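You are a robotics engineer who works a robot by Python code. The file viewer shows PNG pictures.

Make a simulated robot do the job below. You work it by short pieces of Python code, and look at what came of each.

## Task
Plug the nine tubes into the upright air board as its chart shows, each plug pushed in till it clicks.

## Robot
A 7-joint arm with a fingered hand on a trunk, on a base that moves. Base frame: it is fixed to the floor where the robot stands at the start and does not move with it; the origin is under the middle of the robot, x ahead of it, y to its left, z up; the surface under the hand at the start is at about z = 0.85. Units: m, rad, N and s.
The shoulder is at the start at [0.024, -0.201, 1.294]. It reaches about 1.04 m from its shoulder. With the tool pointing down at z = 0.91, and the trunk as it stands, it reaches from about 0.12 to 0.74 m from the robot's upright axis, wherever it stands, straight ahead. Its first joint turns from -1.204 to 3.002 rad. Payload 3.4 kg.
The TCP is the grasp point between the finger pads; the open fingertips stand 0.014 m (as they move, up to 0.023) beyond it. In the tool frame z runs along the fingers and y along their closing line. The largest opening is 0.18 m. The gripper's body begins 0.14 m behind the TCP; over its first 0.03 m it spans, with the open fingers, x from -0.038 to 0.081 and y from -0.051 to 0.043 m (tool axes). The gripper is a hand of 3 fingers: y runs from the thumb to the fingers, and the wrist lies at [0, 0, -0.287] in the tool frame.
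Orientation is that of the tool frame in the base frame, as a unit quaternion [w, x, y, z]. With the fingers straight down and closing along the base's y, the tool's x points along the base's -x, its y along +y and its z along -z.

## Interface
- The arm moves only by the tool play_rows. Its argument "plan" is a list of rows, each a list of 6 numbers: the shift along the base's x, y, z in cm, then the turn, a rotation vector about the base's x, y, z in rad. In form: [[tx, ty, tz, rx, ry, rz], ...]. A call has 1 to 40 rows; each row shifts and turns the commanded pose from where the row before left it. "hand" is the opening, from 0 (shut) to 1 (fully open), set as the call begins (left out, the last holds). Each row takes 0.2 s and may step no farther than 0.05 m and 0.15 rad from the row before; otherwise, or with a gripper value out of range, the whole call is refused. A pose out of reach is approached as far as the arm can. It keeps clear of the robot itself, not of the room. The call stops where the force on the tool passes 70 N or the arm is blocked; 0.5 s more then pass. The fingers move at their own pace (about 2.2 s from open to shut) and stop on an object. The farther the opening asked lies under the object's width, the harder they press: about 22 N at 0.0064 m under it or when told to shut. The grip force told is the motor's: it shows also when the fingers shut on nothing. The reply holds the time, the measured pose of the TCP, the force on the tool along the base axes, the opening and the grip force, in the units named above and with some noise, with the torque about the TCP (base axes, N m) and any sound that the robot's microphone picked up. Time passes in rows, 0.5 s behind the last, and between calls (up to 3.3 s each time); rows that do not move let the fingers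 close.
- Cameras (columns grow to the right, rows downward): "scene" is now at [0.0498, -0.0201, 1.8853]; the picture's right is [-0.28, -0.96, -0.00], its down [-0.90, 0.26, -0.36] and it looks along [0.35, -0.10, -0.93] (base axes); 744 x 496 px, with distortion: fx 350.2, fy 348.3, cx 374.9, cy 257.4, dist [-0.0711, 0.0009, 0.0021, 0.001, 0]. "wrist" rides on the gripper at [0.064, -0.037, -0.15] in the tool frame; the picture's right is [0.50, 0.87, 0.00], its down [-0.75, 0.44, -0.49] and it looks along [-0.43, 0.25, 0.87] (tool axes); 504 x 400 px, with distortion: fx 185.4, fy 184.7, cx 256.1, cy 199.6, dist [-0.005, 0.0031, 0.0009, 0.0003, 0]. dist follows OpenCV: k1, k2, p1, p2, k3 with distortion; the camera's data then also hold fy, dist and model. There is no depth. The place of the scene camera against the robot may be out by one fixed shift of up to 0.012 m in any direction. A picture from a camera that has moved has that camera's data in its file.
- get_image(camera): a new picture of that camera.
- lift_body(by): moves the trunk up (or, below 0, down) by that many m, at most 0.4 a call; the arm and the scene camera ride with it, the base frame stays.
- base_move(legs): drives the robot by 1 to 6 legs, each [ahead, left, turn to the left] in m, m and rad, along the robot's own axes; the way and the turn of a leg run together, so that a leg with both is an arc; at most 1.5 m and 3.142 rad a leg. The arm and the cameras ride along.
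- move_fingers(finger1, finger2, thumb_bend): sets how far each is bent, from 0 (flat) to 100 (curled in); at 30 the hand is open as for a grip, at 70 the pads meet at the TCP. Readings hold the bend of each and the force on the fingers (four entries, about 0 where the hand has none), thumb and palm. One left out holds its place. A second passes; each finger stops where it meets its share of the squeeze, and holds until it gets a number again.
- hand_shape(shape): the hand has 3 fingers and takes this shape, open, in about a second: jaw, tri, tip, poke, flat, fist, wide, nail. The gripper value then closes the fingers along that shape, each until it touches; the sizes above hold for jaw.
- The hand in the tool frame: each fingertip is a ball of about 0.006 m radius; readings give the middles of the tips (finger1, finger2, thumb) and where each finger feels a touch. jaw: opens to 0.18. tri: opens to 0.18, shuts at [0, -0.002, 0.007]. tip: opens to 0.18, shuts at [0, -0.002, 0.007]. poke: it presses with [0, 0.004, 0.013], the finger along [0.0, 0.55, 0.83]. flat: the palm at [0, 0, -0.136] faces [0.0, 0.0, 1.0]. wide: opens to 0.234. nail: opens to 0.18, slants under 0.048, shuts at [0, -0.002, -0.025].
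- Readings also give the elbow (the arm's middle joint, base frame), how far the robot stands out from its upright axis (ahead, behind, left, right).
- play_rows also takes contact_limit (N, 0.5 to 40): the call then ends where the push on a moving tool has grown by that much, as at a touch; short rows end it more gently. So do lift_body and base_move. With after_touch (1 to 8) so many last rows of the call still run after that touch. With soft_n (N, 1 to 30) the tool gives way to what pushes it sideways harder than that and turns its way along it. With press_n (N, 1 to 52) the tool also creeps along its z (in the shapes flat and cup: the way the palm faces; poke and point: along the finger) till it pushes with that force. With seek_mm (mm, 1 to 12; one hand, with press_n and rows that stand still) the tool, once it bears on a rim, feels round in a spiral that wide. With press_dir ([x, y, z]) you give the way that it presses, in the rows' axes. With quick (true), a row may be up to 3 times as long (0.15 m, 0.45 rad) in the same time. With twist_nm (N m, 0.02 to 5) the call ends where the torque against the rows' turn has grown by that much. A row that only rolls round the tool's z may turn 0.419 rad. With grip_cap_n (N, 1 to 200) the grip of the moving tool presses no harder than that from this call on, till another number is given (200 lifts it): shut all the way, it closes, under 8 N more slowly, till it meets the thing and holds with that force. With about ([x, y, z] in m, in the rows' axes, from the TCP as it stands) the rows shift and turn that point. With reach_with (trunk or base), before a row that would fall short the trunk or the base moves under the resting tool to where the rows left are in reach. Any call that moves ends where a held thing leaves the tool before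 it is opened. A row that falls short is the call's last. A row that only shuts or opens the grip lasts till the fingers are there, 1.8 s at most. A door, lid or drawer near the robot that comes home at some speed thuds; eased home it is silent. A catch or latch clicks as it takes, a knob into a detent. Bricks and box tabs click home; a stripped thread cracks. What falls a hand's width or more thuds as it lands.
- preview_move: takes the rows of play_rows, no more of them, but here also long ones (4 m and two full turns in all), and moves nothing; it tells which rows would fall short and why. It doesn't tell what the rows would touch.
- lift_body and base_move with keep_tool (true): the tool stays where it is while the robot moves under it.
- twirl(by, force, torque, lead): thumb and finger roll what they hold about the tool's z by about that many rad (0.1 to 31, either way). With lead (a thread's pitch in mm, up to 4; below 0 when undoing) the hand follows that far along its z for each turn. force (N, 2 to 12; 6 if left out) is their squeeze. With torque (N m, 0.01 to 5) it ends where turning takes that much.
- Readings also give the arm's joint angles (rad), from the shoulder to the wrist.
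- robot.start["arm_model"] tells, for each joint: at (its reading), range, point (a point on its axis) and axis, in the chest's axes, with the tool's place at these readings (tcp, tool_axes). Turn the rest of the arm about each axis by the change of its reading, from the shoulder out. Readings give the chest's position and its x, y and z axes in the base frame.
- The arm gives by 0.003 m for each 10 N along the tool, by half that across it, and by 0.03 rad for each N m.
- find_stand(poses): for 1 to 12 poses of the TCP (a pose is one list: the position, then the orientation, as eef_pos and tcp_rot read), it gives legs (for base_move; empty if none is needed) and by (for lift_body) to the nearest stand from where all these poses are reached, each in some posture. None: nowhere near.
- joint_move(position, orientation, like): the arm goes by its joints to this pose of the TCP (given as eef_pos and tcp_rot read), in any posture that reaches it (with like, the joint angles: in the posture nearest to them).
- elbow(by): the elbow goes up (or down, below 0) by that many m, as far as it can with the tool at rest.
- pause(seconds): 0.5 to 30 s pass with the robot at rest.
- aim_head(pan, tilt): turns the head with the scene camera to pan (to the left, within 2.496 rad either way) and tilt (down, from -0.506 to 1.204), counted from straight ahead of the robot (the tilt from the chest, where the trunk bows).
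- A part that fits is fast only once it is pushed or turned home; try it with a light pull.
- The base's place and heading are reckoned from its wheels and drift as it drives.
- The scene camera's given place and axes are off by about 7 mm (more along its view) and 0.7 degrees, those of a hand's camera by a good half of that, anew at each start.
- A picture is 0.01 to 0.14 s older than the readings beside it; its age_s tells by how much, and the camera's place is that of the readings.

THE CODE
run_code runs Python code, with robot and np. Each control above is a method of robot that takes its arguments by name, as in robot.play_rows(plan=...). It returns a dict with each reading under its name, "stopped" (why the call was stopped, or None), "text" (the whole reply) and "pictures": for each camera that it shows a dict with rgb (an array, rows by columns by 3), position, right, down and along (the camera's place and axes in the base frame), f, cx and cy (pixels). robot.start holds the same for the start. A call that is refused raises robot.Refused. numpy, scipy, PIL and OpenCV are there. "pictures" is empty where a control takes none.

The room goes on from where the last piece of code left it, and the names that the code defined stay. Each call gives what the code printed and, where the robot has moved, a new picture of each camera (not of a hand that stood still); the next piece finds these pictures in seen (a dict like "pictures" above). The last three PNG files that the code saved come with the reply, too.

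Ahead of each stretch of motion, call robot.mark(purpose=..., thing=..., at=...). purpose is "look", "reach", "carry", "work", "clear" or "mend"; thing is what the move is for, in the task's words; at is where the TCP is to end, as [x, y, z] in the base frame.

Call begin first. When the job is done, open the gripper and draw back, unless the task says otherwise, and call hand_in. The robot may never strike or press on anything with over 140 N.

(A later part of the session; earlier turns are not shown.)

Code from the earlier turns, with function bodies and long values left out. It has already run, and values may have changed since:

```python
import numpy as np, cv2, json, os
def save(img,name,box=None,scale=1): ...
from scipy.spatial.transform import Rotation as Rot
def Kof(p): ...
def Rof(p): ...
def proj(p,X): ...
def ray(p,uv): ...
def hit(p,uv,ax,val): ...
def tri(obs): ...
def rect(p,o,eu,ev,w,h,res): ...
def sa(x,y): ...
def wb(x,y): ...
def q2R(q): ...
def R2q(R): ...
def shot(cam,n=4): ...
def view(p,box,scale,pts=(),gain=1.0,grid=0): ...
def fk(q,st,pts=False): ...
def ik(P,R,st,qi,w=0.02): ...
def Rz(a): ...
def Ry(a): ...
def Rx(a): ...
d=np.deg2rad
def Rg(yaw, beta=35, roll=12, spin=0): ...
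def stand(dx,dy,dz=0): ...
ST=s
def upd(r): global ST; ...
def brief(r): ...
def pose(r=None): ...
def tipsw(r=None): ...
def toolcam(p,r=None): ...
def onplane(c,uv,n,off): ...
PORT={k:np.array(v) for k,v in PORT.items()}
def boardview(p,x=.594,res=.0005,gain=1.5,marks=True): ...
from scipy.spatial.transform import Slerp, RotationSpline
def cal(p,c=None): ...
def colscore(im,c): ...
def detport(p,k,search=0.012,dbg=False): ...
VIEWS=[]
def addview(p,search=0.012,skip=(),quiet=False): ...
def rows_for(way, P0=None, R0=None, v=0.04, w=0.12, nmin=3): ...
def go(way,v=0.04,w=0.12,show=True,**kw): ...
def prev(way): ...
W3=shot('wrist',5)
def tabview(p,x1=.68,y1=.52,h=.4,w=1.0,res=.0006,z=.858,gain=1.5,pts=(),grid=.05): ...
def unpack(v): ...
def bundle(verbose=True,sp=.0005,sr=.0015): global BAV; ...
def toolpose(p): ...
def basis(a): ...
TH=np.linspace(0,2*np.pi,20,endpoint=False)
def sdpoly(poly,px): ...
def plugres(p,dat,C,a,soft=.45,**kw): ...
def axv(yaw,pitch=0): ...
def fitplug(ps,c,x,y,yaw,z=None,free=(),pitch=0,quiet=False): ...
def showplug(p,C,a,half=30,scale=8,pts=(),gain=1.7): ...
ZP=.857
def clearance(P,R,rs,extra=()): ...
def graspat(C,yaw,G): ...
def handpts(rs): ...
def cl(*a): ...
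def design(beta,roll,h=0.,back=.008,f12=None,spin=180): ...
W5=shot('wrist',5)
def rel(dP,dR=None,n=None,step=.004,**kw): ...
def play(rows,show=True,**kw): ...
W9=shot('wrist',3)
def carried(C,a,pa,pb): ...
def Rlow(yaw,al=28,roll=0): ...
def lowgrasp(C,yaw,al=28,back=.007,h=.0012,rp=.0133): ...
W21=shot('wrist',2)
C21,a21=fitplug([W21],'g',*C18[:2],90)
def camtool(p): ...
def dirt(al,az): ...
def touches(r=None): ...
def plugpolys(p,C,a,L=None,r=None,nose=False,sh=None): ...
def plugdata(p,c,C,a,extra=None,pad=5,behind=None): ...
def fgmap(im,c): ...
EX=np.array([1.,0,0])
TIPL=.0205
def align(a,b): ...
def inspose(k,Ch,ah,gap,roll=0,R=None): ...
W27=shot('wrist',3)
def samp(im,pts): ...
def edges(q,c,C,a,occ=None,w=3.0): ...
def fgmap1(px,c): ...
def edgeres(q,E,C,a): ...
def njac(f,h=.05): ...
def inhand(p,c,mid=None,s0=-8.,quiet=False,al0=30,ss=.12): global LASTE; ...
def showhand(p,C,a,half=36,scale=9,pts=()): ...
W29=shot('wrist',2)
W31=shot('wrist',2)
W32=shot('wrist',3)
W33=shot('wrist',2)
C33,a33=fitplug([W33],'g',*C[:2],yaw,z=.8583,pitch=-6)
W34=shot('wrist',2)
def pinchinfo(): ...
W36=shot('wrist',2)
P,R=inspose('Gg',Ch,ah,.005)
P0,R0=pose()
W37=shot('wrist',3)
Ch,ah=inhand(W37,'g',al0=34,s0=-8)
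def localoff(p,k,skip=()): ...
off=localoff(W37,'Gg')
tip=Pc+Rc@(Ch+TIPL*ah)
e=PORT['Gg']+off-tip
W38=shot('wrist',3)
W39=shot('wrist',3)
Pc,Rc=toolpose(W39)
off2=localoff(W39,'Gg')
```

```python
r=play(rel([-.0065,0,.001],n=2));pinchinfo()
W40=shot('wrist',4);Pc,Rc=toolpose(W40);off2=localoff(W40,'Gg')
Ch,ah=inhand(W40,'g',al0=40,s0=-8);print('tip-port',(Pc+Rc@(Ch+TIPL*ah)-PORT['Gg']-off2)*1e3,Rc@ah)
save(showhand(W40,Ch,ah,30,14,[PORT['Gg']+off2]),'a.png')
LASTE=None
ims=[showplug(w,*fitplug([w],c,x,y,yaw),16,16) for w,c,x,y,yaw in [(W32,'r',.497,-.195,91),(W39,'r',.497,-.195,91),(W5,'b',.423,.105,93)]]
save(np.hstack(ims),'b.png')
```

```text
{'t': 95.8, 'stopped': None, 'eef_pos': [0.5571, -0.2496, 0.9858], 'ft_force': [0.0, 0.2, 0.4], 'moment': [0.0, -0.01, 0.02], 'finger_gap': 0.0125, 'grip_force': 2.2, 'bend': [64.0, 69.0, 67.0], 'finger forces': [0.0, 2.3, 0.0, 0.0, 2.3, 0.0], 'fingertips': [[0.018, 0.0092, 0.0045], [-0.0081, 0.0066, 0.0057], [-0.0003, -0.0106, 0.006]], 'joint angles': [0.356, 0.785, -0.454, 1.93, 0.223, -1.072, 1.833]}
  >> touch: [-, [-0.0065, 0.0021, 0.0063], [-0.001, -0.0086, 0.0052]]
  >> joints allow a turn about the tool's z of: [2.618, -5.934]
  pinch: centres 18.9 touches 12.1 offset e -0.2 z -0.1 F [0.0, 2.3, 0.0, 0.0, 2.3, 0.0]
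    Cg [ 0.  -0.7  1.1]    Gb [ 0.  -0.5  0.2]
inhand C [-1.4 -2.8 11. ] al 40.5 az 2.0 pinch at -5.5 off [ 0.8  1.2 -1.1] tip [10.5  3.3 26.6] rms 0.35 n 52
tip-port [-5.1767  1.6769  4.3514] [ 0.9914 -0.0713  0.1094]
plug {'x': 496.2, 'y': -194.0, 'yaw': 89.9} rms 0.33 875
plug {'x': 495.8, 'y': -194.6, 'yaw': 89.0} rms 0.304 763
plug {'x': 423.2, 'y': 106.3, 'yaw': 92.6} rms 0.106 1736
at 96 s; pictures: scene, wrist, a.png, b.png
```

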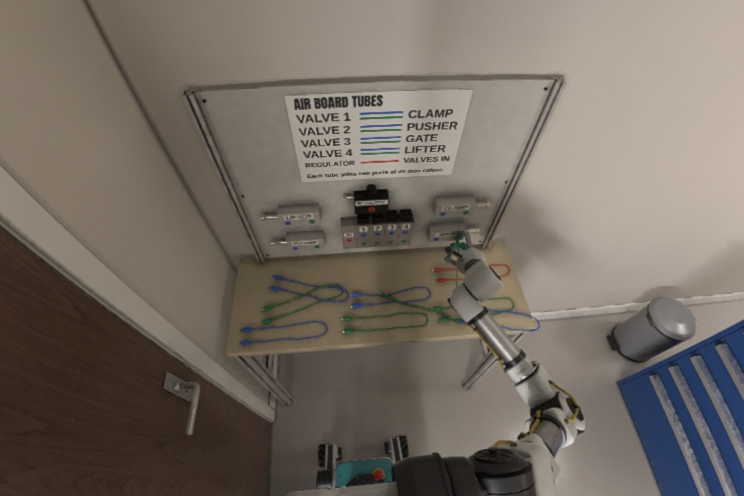

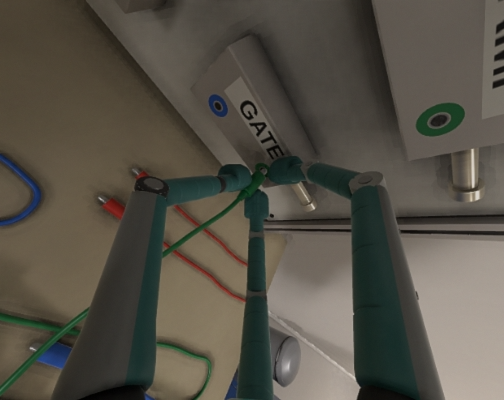

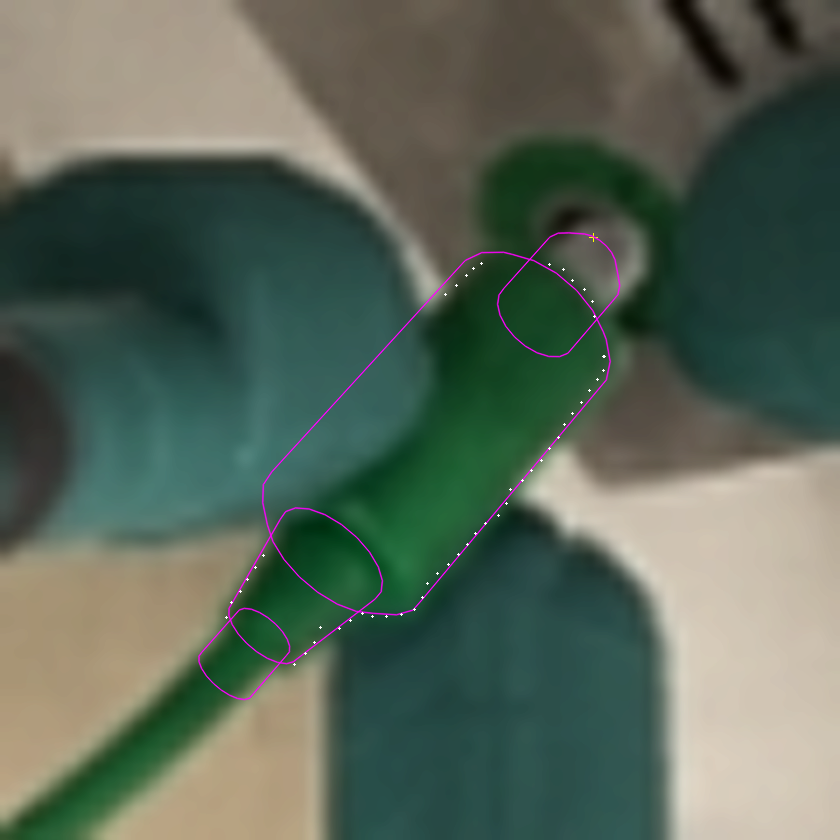

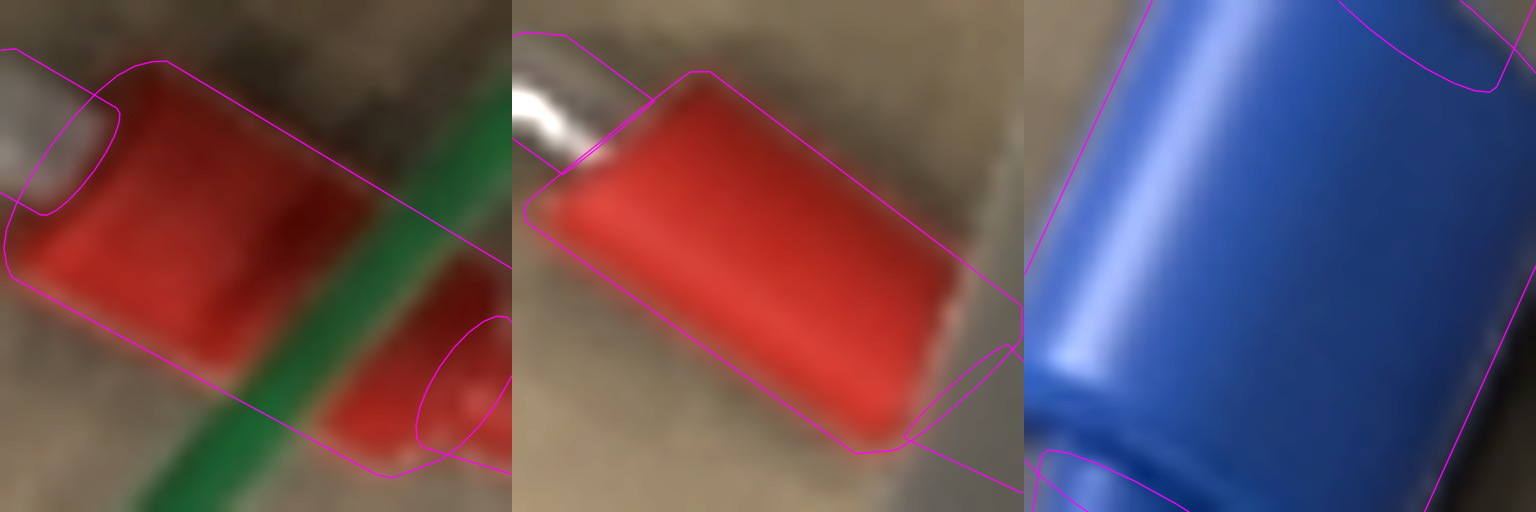

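```python
def plugrect(p,C,a,res=.00008,gain=1.8):
    q=cal(p);v=C-q['position'];n=np.cross(v,a);n/=np.linalg.norm(n)
    im=rect(q,C-.026*a-.011*n,a,n,.056,.022,res);im=np.clip(im*gain,0,255).astype(np.uint8)
    for s_ in np.arange(-25,30,2.5):
        x=int(round((s_*1e-3+.026)/res));cv2.line(im,(x,0),(x,14 if s_ in(12.5,-12.5) else 6),(255,255,0),1)
        if s_%5==0: cv2.putText(im,'%d'%s_,(x-8,28),0,.4,(255,255,0),1)
    return im,np.rad2deg(np.arccos(v@a/np.linalg.norm(v)))
ims=[]
for w,c,x,y,yaw in [(W37,'r',.497,-.195,91),(W29,'r',.497,-.195,91),(W27,'r',.497,-.195,91),(W5,'b',.423,.105,93),(W9,'b',.423,.105,93),(W9,'g',.379,.138,91),(W3,'b',.466,.105,93),(W31,'r',.541,-.195,91)]:
    C,a=fitplug([w],c,x,y,yaw);im,an=plugrect(w,C,a);cv2.putText(im,'%d'%an,(5,265),0,.6,(255,255,255),1);ims.append(im)
save(np.vstack([np.hstack(ims[i:i+2]) for i in (0,2,4,6)]),'a.png')
```

```text
plug {'x': 495.9, 'y': -193.5, 'yaw': 87.6} rms 0.452 724
plug {'x': 495.0, 'y': -194.7, 'yaw': 90.9} rms 0.082 659
plug {'x': 495.9, 'y': -194.2, 'yaw': 88.5} rms 0.31 690
plug {'x': 423.2, 'y': 106.3, 'yaw': 92.6} rms 0.106 1736
plug {'x': 423.3, 'y': 106.5, 'yaw': 92.8} rms 0.102 1033
plug {'x': 379.8, 'y': 139.1, 'yaw': 91.6} rms 0.291 1267
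plug {'x': 466.6, 'y': 104.5, 'yaw': 93.9} rms 0.091 430
plug {'x': 540.6, 'y': -194.5, 'yaw': 93.1} rms 0.256 532
at 96 s; pictures: a.png
```

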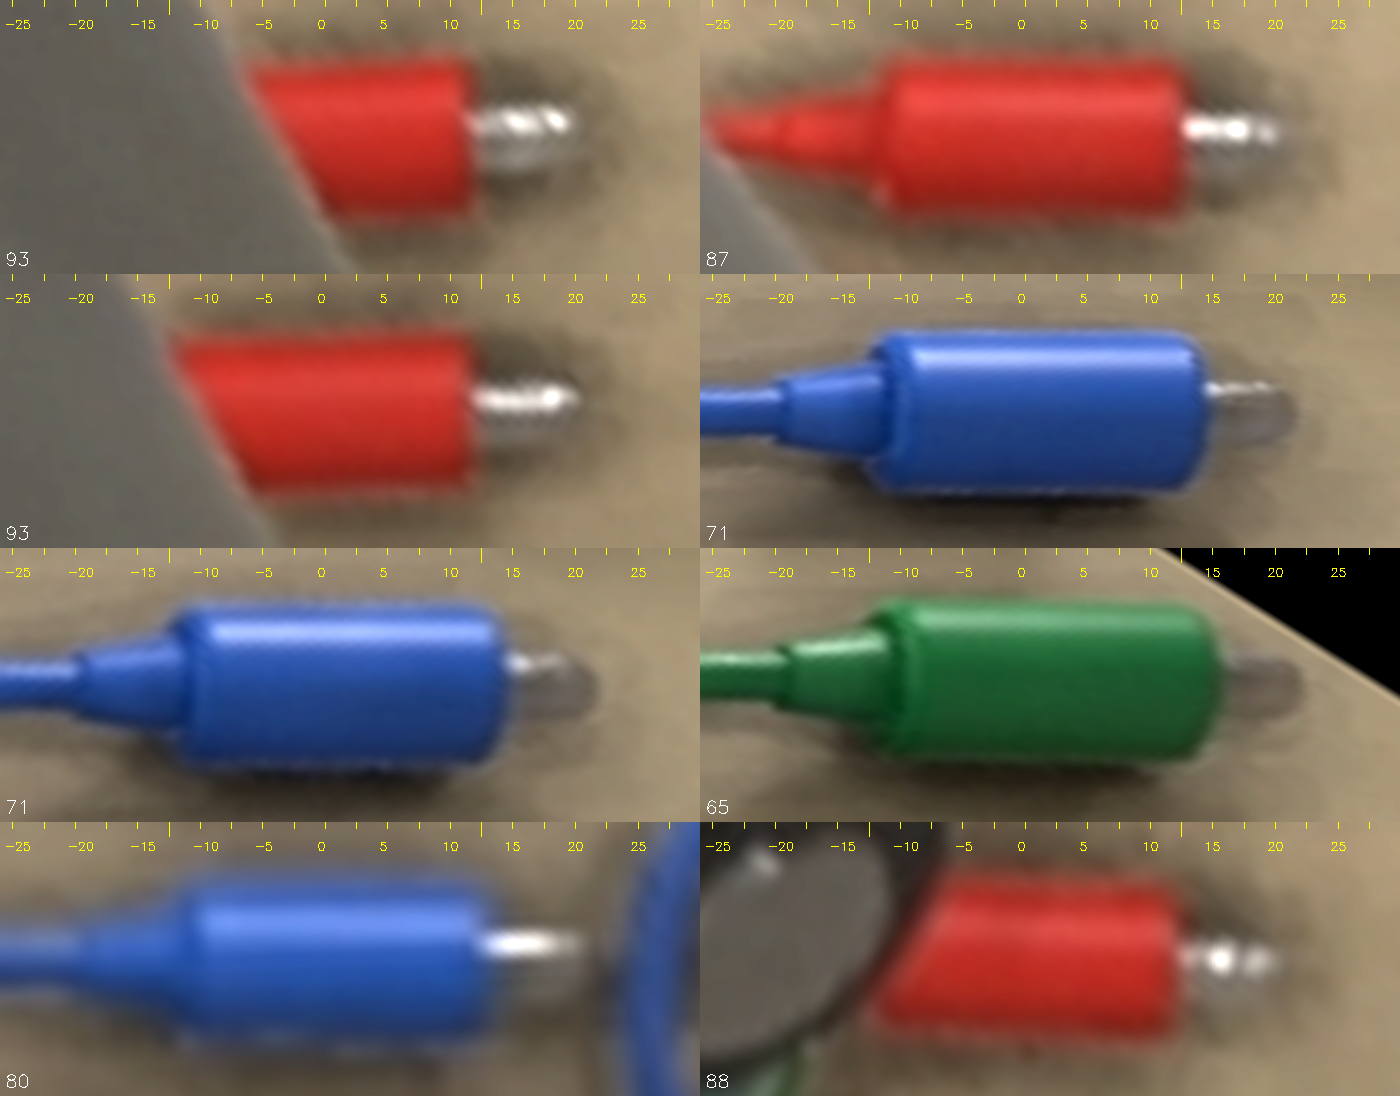

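```python
TIPL=.0215;BALL=.0185
_pp=plugpolys
def plugpolys(p,C,a,L=None,r=None,nose=False,sh=None):
    out=_pp(p,C,a,sh=sh)
    if nose:
        a,u,v=basis(a);ring=np.outer(np.cos(TH),u)+np.outer(np.sin(TH),v)
        uv=proj(p,np.vstack([C+s0*1e-3*a+r0*1e-3*ring for s0,r0 in [(12.5,3),(18.5,3),(20,2.6),(21.1,1.5),(21.5,.2)]]))
        out.append(uv[cv2.convexHull(uv.astype(np.float32),returnPoints=False).ravel()])
    return out
CAMT=camtool(W40)['position']
def sight(Ch,ah,R):
    v=R@(Ch+BALL*ah-CAMT);return v/np.linalg.norm(v)
Ch,ah=inhand(W40,'g',al0=40,s0=-5.5,ss=.25)
Rt=align(Rc@ah,EX)@Rc;v=sight(Ch,ah,Rt);print(v)
goal=PORT['Gg']+off2+[-.0008,0,0]
Pt=goal-.007*v-Rt@(Ch+BALL*ah)
dP=Pt-Pc;dR=Rot.from_matrix(Rt@Rc.T).as_rotvec();print(dP,dR)
r=play(rel(dP,dR,n=2),show=False)
W41=shot('wrist',3);Pc,Rc=toolpose(W41);off3=localoff(W41,'Gg');Ch,ah=inhand(W41,'g',al0=40,s0=-5.5,ss=.25)
v=sight(Ch,ah,Rc);e=PORT['Gg']+off3+[-.0008,0,0]-(Pc+Rc@(Ch+BALL*ah));perp=e-(e@v)*v;print('along',e@v*1e3,'perp',perp*1e3)
im1=showhand(W41,Ch,ah,26,13,[PORT['Gg']+off3])
r=play(rel(perp,n=1)+rel(v*(e@v+.004),step=.0015),contact_limit=1.6);pinchinfo()
W42=shot('wrist',3);Pc,Rc=toolpose(W42);off2=localoff(W42,'Gg');print('ball-port',(Pc+Rc@(Ch+BALL*ah)-PORT['Gg']-off2)*1e3);LASTE=None
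save(np.hstack([im1,showhand(W42,Ch,ah,26,13,[PORT['Gg']+off2])]),'a.png')
```

```text
inhand C [-1.2 -2.8 10.7] al 40.0 az 1.8 pinch at -5.4 off [ 0.5  1.1 -0.8] tip [11.1  3.5 27.1] rms 0.34 n 53
[ 0.6144 -0.337  -0.7134]
[ 0.003  -0.0015  0.0033] [-0.      0.1008  0.0746]
    Cg [0. 0. 1.]    Gb [ 0.  -0.4  1.5]
inhand C [-1.  -2.7 11.2] al 41.4 az 1.6 pinch at -5.5 off [ 1.   0.9 -1.1] tip [11.6  3.9 27.4] rms 0.37 n 49
along 5.896835058308082 perp [-0.6852  0.2954 -0.7398]
{'t': 98.8, 'stopped': None, 'eef_pos': [0.5637, -0.2541, 0.9801], 'ft_force': [-2.7, -1.1, 0.1], 'moment': [0.03, -0.01, 0.0], 'finger_gap': 0.0125, 'grip_force': 2.8, 'bend': [64.0, 69.0, 67.0], 'finger forces': [0.1, 2.2, 0.1, 0.1, 2.7, 0.1], 'fingertips': [[0.018, 0.0092, 0.0045], [-0.0081, 0.0066, 0.0057], [-0.0003, -0.0106, 0.006]], 'joint angles': [0.445, 0.834, -0.482, 1.887, 0.435, -1.101, 1.705]}
  >> touch: [-, [-0.0063, 0.0021, 0.0059], [-0.0016, -0.0094, 0.0063]]
  >> joints allow a turn about the tool's z of: [2.793, -5.76]
  pinch: centres 18.9 touches 12.4 offset e -0.6 z 0.2 F [0.1, 2.2, 0.1, 0.1, 2.7, 0.1]
    Cg [ 0.  -0.3 -0.4]    Gb [ 0.  -0.2 -1.2]
ball-port [-0.3337 -1.5104 -2.6282]
at 99 s; pictures: scene, wrist, a.png
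```

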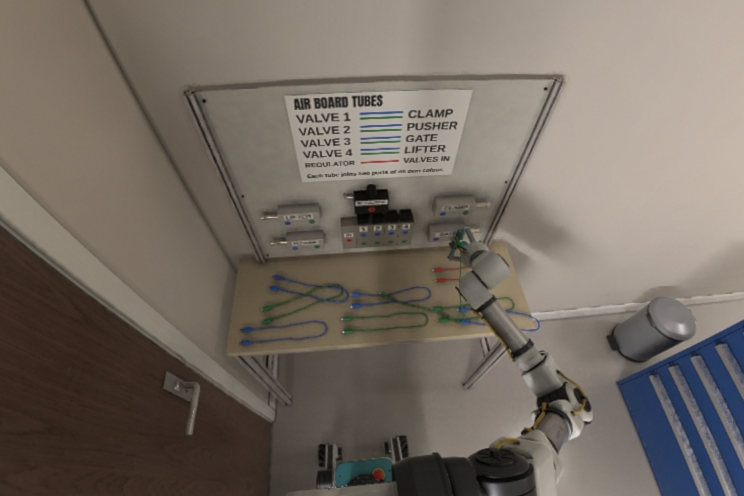

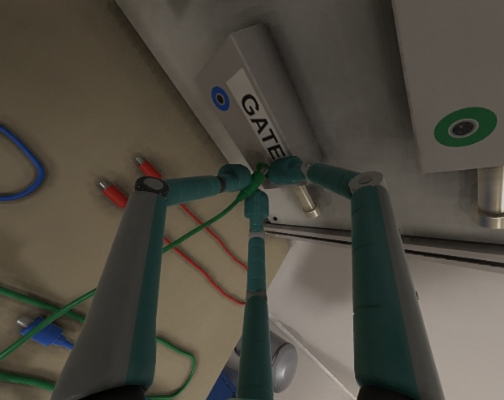

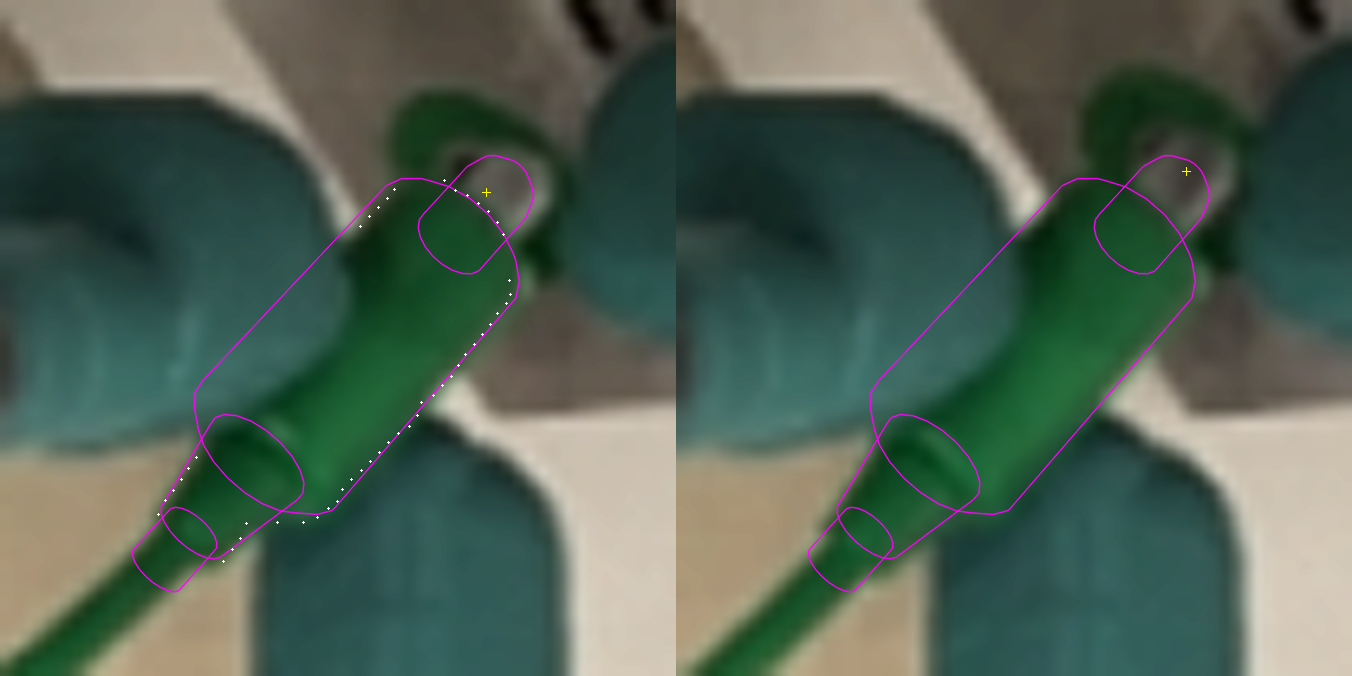

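```python
r=upd(robot.pause(seconds=0.8));brief(r);pinchinfo()
W43=shot('wrist',6);Pc,Rc=toolpose(W43);off2=localoff(W43,'Gg');C2,a2=inhand(W43,'g',al0=41,s0=-5.5,ss=.25);print('ball-port',(Pc+Rc@(C2+BALL*a2)-PORT['Gg']-off2)*1e3,Rc@a2)
def portzoom(p,k,off=0,h=.014,res=.00005,gain=2.2):
    im=rect(cal(p),PORT[k]+off+[0,h,h],[0,-1,0],[0,0,-1],2*h,2*h,res);im=np.clip(im*gain,0,255).astype(np.uint8);c=int(h/res)
    for rr in (.003,.0095): cv2.circle(im,(c,c),int(rr/res),(255,255,0),1)
    return im
W44=VIEWS[-1]
save(np.hstack([portzoom(W43,'Gg',off2),portzoom(W31,'Gg',localoff(W31,'Gg')),portzoom(W32,'Gb',detport(cal(W32),'Gb')[1]-PORT['Gb'])]),'a.png')
save(view(W34,(350,20,440,110),9,[],2.0),'b.png')
```

```text
{'t': 99.6, 'stopped': None, 'eef_pos': [0.5637, -0.2542, 0.98], 'ft_force': [-1.9, 1.0, -0.7], 'moment': [0.01, 0.04, 0.01], 'finger_gap': 0.0125, 'grip_force': 1.7, 'bend': [64.0, 69.0, 67.0], 'finger forces': [0.1, 2.2, 0.1, 0.0, 2.7, 0.0], 'fingertips': [[0.018, 0.0092, 0.0045], [-0.0081, 0.0066, 0.0057], [-0.0003, -0.0106, 0.006]], 'joint angles': [0.445, 0.834, -0.482, 1.887, 0.435, -1.101, 1.705]}
  >> mean force: [-1.49, 0.38, -0.47]
  >> touch: [-, [-0.0064, 0.002, 0.0058], [-0.0007, -0.0105, 0.006]]
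  pinch: centres 18.9 touches 13.7 offset e -0.6 z 0.0 F [0.1, 2.2, 0.1, 0.0, 2.7, 0.0]
    Cg [ 0.  -0.3 -0.3]    Gb [ 0.  -0.2 -1.2]
inhand C [-1.1 -3.  10.9] al 45.0 az 4.1 pinch at -5.5 off [ 1.1  0.3 -1.1] tip [12.8  3.3 26. ] rms 0.37 n 54
ball-port [-0.8001 -0.5706 -1.4141] [0.995  0.0452 0.0887]
    Cg [ 0.  -1.6  0.1]    Gb [ 0.  -1.6 -0.2]
at 100 s; pictures: scene, wrist, a.png, b.png
```

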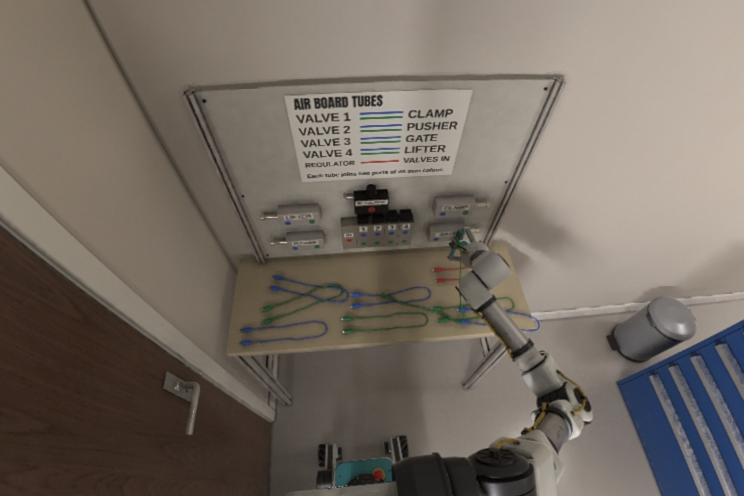

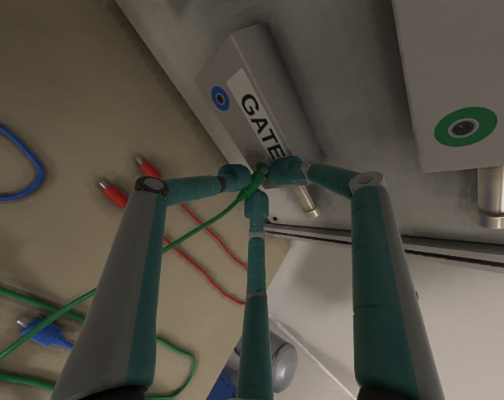

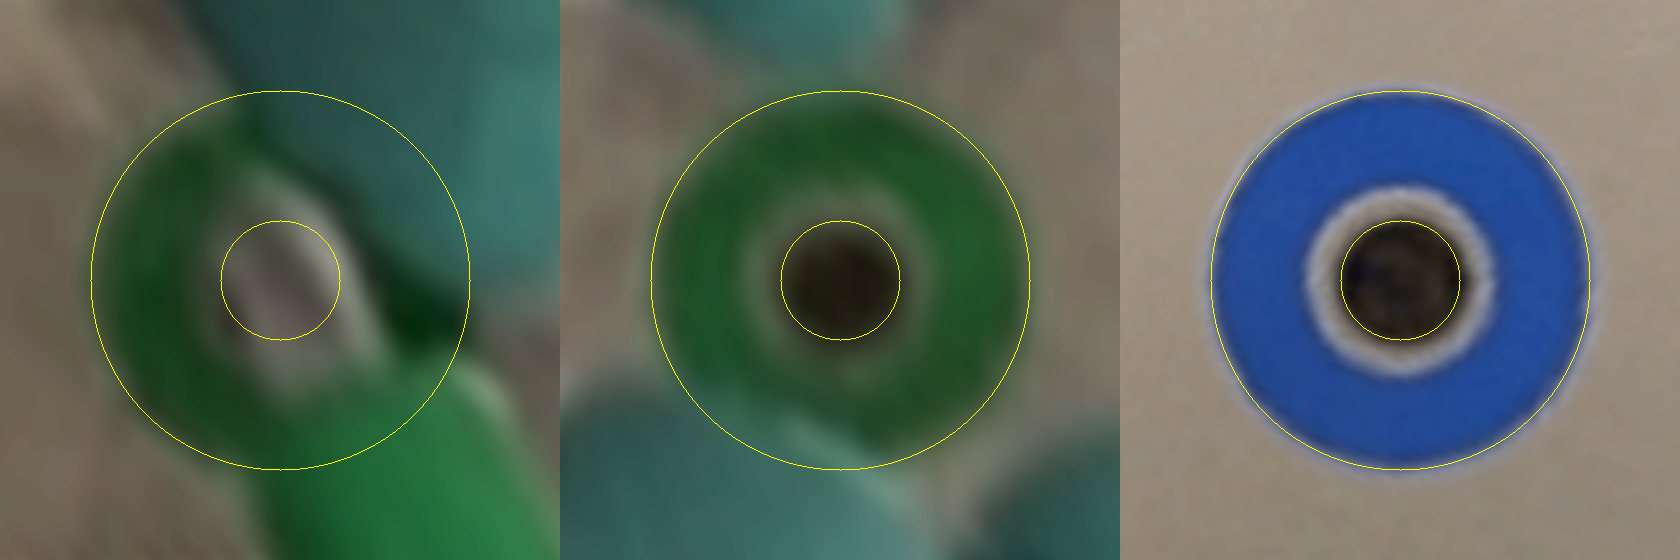

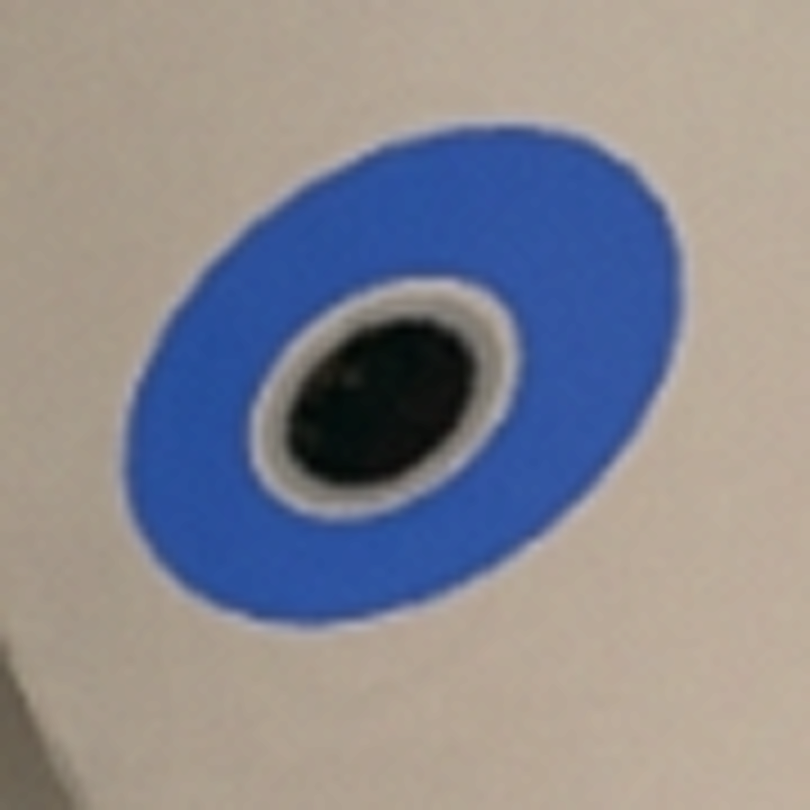

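```python
t=touches();mid=(t[1]+t[2])/2;ab=(Rc@mid).tolist()
rows=[[0,0,0,0,-d(30)/10,0]]*10+[[0]*6]*2
print(robot.preview_move(plan=rows)['text'])
r=play(rows,about=ab,press_n=1.5,press_dir=[1,0,0]);pinchinfo()
W44=shot('wrist',4);Pc,Rc=toolpose(W44);off2=localoff(W44,'Gg');Ch,ah=inhand(W44,'g',al0=18,s0=-5.5,ss=.25);print('ball-port',(Pc+Rc@(Ch+BALL*ah)-PORT['Gg']-off2)*1e3,Rc@ah)
save(showhand(W44,Ch,ah,30,13,[PORT['Gg']+off2]),'a.png')
```

```text
every row is in reach
fingertips at the last pose, as now bent (base frame): [[0.574, -0.253, 1.0], [0.57, -0.263, 0.976], [0.571, -0.244, 0.974]]
{'t': 102.2, 'stopped': None, 'eef_pos': [0.5656, -0.254, 0.9785], 'ft_force': [-0.7, 0.6, -0.3], 'moment': [-0.02, -0.01, -0.01], 'finger_gap': 0.0125, 'grip_force': 2.4, 'bend': [64.0, 69.0, 67.0], 'finger forces': [0.0, 2.7, 0.0, 0.1, 2.5, 0.0], 'fingertips': [[0.018, 0.0092, 0.0045], [-0.0081, 0.0066, 0.0057], [-0.0003, -0.0106, 0.006]], 'joint angles': [0.086, 0.511, -0.18, 1.752, -0.216, -0.417, 1.789]}
  >> mean force: [-0.1, -0.1, 0.12]
  >> touch: [-, [-0.006, 0.0015, 0.0057], [-0.0005, -0.0098, 0.006]]
  >> joints allow a turn about the tool's z of: [2.967, -6.283]
  pinch: centres 18.9 touches 12.6 offset e -0.3 z 0.0 F [0.0, 2.7, 0.0, 0.1, 2.5, 0.0]
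    Cg [ 0.  -0.1  0.1]    Gb [ 0.  -0.5 -0.1]
inhand C [ 1.  -5.7  7.1] al 61.8 az 18.8 pinch at -4.1 off [-0.6  2.1  0.6] tip [20.  -2.7 16.7] rms 0.58 n 43
ball-port [-4.9778  7.2899 14.7091] [0.5909 0.3008 0.7485]
at 103 s; pictures: scene, wrist, a.png
```

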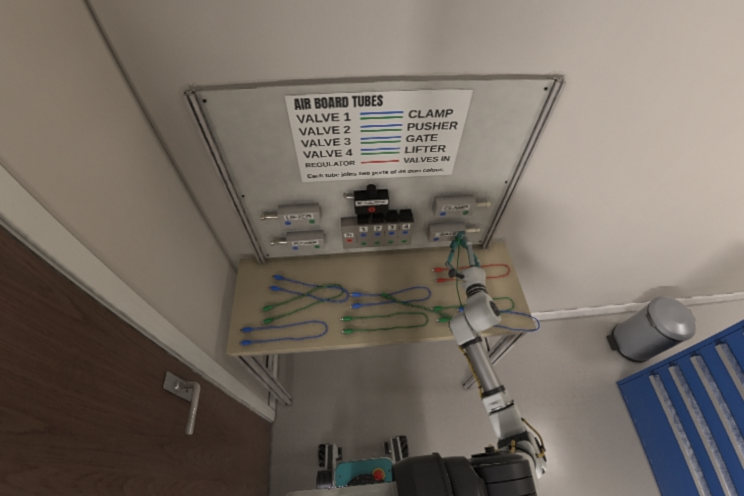

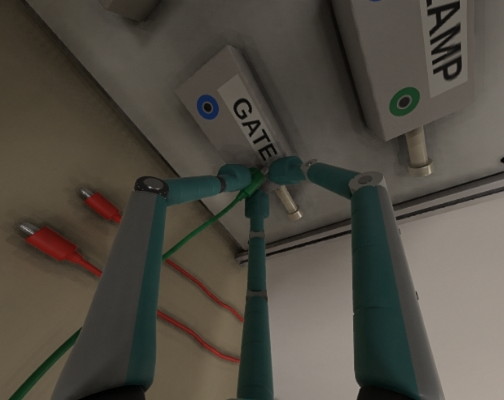

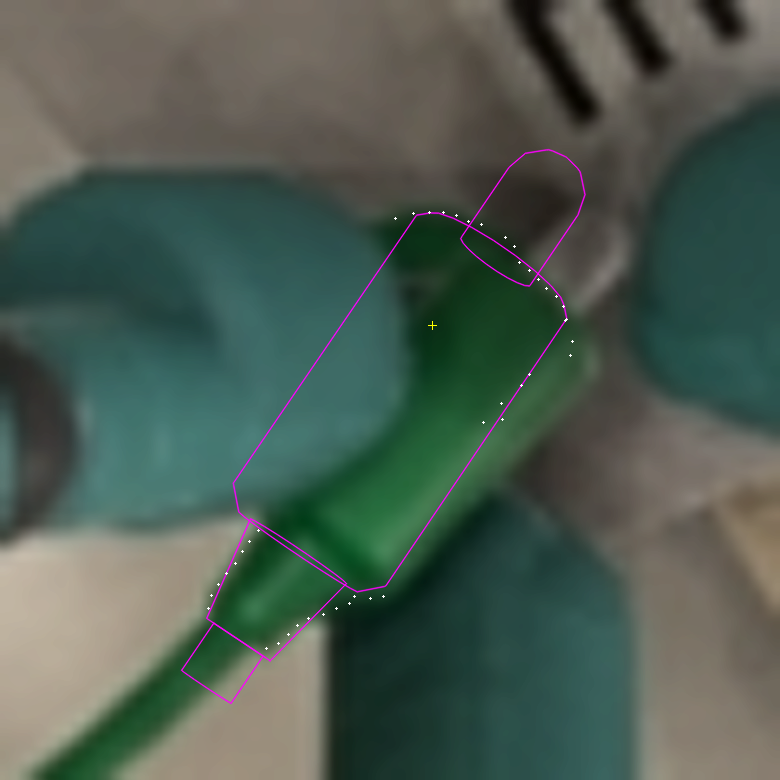

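```python
robot.mark(purpose='mend',thing='green tube plug',at=[.545,-.25,.985])
P0,R0=pose()
r=go([(np.array([.545,-.249,.984]),Rlow(-4,28))],v=.012,w=.1,show=False);pinchinfo()
W45=shot('wrist',3);C2,a2=inhand(W45,'g',al0=48,s0=-5.5,ss=.25);im1=showhand(W45,C2,a2,28,11)
r=upd(robot.move_fingers(finger1=69.5));brief(r);pinchinfo()
W46=shot('wrist',3);LASTE=None
save(np.hstack([im1,showhand(W46,C2,a2,28,11)]),'a.png')
```

```text
pinch: centres 18.9 touches 13.7 offset e 0.4 z 0.2 F [0.0, 2.8, 0.0, 0.0, 2.7, 0.0]
inhand C [-0.6 -2.8 10. ] al 47.7 az 2.4 pinch at -4.3 off [ 0.7  0.5 -0.9] tip [13.6  4.4 24.4] rms 0.26 n 34
{'t': 110.4, 'stopped': None, 'eef_pos': [0.5471, -0.2502, 0.9841], 'ft_force': [-1.1, -0.8, 0.0], 'moment': [-0.02, 0.02, -0.05], 'finger_gap': 0.0002, 'grip_force': 0.1, 'bend': [69.0, 70.0, 68.0], 'finger forces': [0.0, 0.0, 0.1, 0.0, 0.1, 0.1], 'fingertips': [[0.0071, 0.004, 0.0084], [-0.0051, 0.0017, 0.0054], [0.0004, -0.0086, 0.0051]], 'joint angles': [0.216, 0.749, -0.347, 1.955, 0.136, -0.923, 1.791]}
  >> mean force: [0.05, -0.01, -0.3]
  >> heard: thud
no pinch
at 110 s; pictures: scene, wrist, a.png
```

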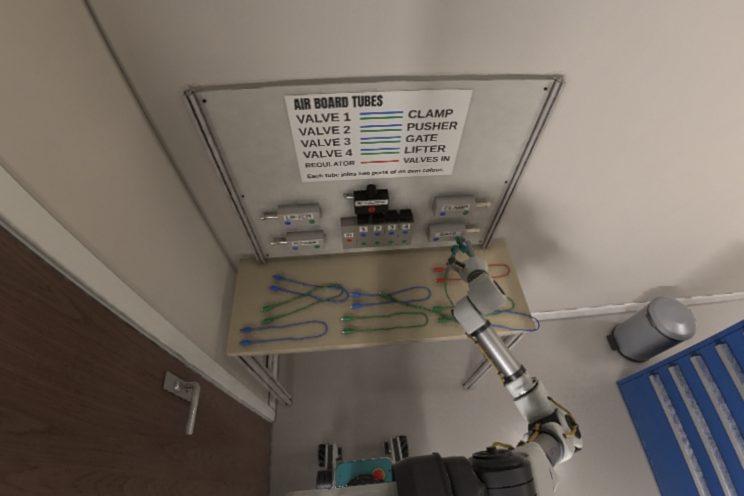

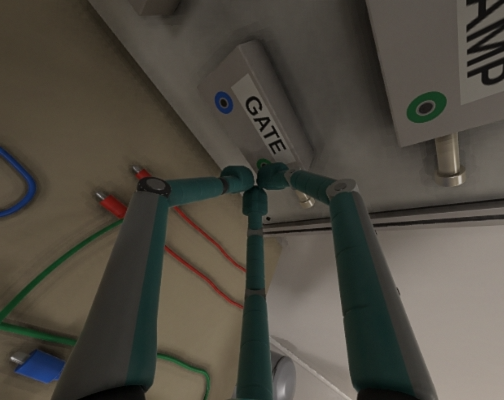

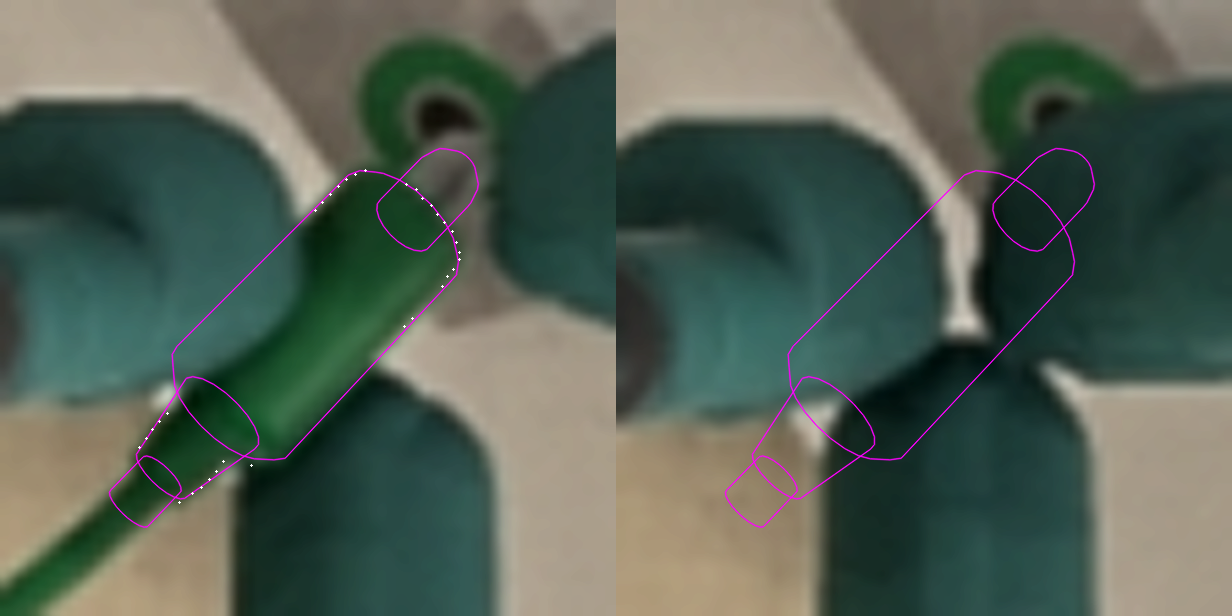

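```python
def handrect(p,C,a,gain=2.0):
    P,R=toolpose(p);im,an=plugrect(p,P+R@C,R@a,gain=gain);res=.00008
    c=(int((.026+BALL)/res),int(.011/res));cv2.circle(im,c,int(.003/res),(255,0,255),1)
    for sg in(-1,1): cv2.line(im,(int(.0135/res),int((.011+sg*.0065)/res)),(int(.0385/res),int((.011+sg*.0065)/res)),(255,0,255),1)
    cv2.putText(im,'%d'%an,(5,265),0,.6,(255,255,255),1);return im
ims=[handrect(W45,np.array([-.6,-2.8,10])/1e3,dirt(47.7,2.4)),handrect(W40,np.array([-1.2,-2.8,10.7])/1e3,dirt(40,1.8)),handrect(W37,np.array([-.3,-.4,14.3])/1e3,dirt(32.4,4.4)),handrect(W36,np.array([-.3,-.6,13.9])/1e3,dirt(34.1,6.2))]
for w,C,a in [(W21,C21,a21),(W33,C33,a33)]:
    P,R=toolpose(w);ims.append(handrect(w,R.T@(C-P),R.T@a))
save(np.vstack([np.hstack(ims[i:i+2]) for i in (0,2,4)]),'a.png')
S7=shot('scene',3)
save(np.hstack([tabview(cal(S7),.66,-.08,.3,.25,.0004,z=ZP,grid=.02),tabview(cal(W46),.66,-.08,.3,.25,.0004,z=ZP,grid=.02)]),'b.png')
```

```text
at 110 s; pictures: a.png, b.png
```

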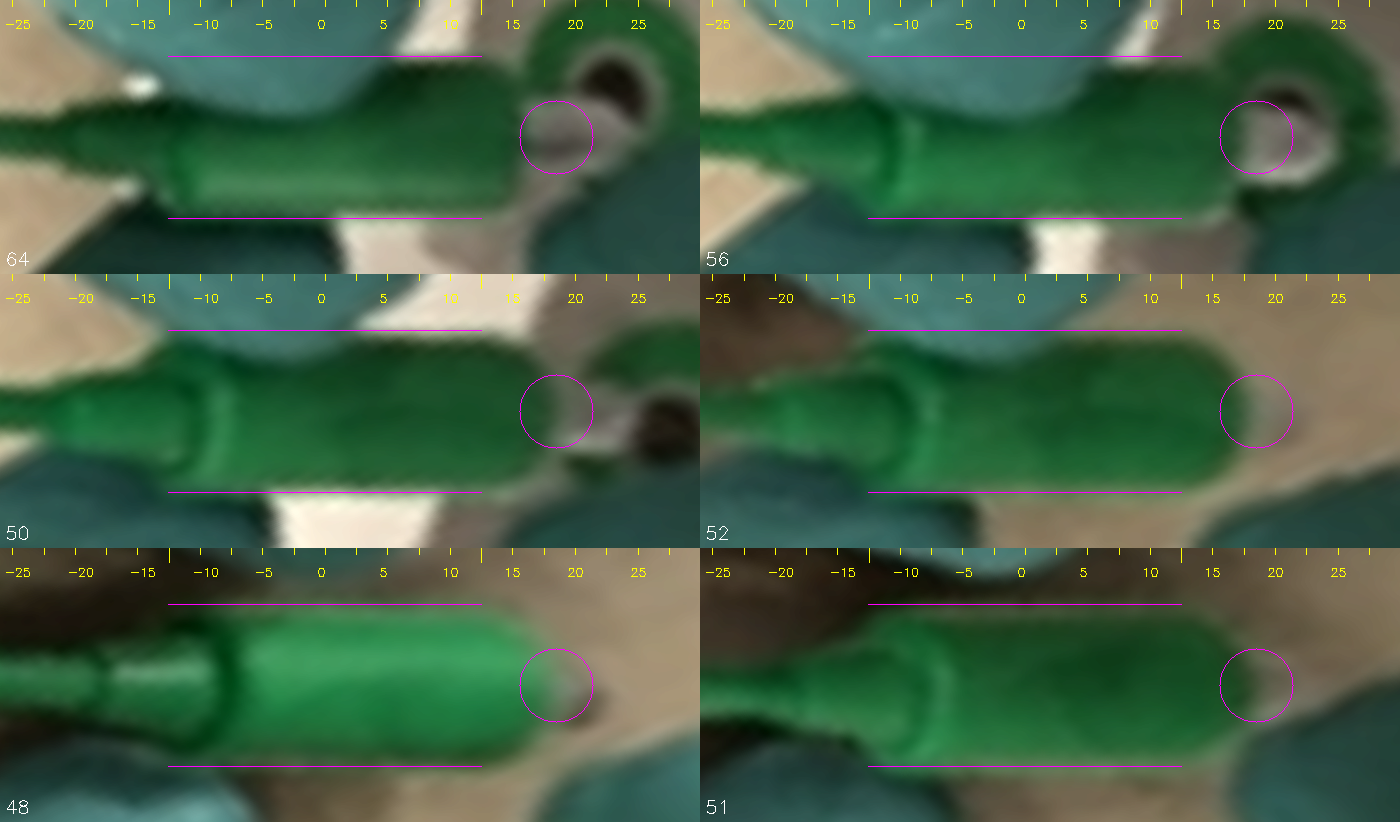

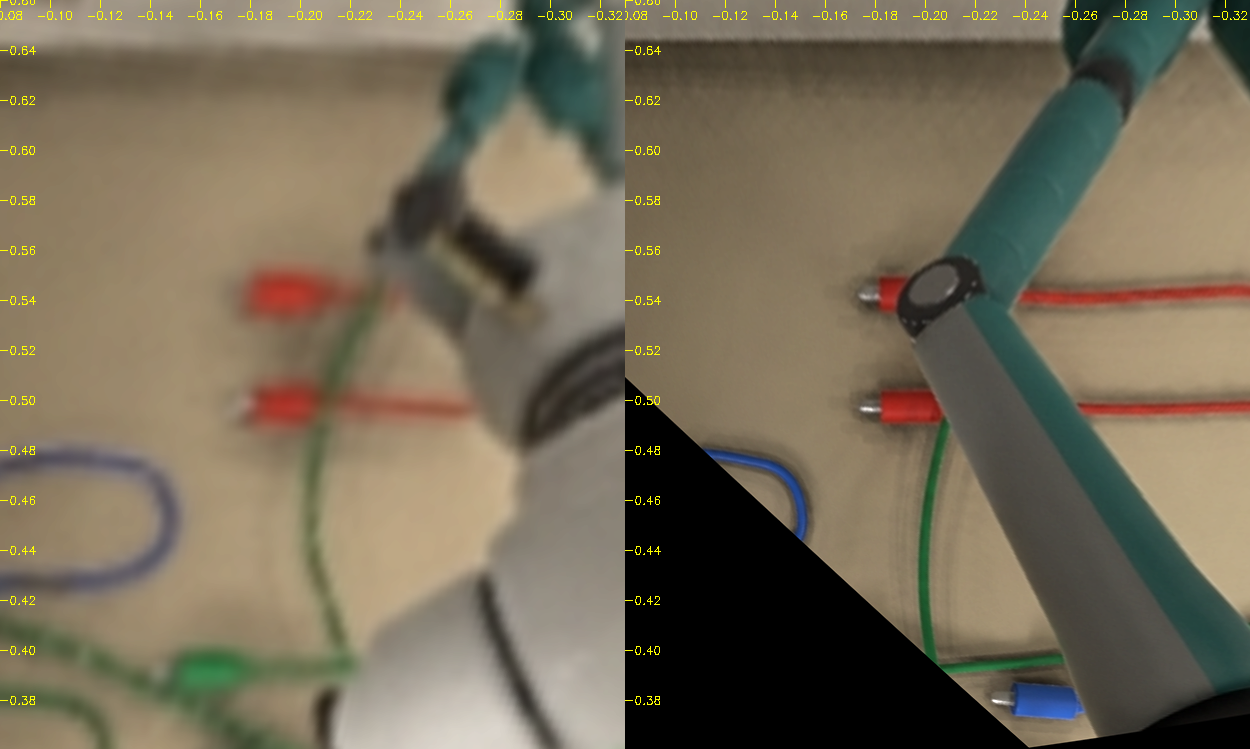

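```python
import inspect
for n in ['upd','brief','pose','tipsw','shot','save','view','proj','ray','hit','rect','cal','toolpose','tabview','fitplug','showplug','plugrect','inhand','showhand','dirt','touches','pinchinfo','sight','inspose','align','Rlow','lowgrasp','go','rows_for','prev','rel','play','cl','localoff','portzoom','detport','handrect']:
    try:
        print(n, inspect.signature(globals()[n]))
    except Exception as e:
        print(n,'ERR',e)
s=robot.get_image(camera='scene'); w=robot.get_image(camera='wrist')
print(type(s), list(s.keys()))
print(ST if not isinstance(ST,dict) else {k:v for k,v in ST.items() if k not in('pictures','text')})
```

```text
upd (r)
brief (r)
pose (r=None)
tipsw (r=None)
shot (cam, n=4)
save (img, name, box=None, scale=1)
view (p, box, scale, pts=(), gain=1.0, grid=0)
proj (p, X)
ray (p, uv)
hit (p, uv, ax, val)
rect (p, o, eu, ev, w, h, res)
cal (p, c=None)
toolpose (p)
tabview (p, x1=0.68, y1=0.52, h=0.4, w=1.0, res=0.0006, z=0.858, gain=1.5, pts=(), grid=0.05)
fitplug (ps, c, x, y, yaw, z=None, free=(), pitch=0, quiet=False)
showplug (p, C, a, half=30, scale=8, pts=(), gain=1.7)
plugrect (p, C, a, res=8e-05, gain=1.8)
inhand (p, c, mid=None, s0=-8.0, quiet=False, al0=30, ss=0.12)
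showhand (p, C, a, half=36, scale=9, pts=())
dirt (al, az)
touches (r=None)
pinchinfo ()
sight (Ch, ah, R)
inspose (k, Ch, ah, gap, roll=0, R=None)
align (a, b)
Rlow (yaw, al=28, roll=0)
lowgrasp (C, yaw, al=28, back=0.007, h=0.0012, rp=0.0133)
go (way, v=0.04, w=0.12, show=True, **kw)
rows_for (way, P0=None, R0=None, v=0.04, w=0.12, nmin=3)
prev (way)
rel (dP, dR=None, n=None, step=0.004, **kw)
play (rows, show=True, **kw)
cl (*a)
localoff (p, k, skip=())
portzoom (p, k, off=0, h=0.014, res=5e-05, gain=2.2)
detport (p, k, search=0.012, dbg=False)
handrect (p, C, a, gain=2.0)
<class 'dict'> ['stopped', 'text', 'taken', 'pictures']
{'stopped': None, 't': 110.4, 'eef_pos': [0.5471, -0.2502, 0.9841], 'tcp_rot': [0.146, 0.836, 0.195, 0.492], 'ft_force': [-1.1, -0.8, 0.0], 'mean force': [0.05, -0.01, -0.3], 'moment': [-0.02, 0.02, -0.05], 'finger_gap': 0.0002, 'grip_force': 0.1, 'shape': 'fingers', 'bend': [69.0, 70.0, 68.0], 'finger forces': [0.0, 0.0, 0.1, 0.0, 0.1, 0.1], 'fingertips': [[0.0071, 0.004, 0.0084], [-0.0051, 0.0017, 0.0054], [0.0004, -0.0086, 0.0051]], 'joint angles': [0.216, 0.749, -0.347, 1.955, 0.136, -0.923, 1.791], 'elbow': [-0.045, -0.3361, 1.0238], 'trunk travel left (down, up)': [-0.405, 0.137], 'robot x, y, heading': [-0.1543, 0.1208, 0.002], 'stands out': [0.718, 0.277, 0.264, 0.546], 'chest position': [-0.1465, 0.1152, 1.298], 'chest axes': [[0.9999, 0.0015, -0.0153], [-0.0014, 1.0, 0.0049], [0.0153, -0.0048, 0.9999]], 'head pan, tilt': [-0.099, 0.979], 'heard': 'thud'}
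at 110 s; pictures: none, as the robot has not moved
```

```python
S=shot('scene',4); W=shot('wrist',4)
save(S['rgb'],'s.png',scale=2); save(W['rgb'],'w.png',scale=2)
```

```text
at 110 s; pictures: s.png, w.png
```

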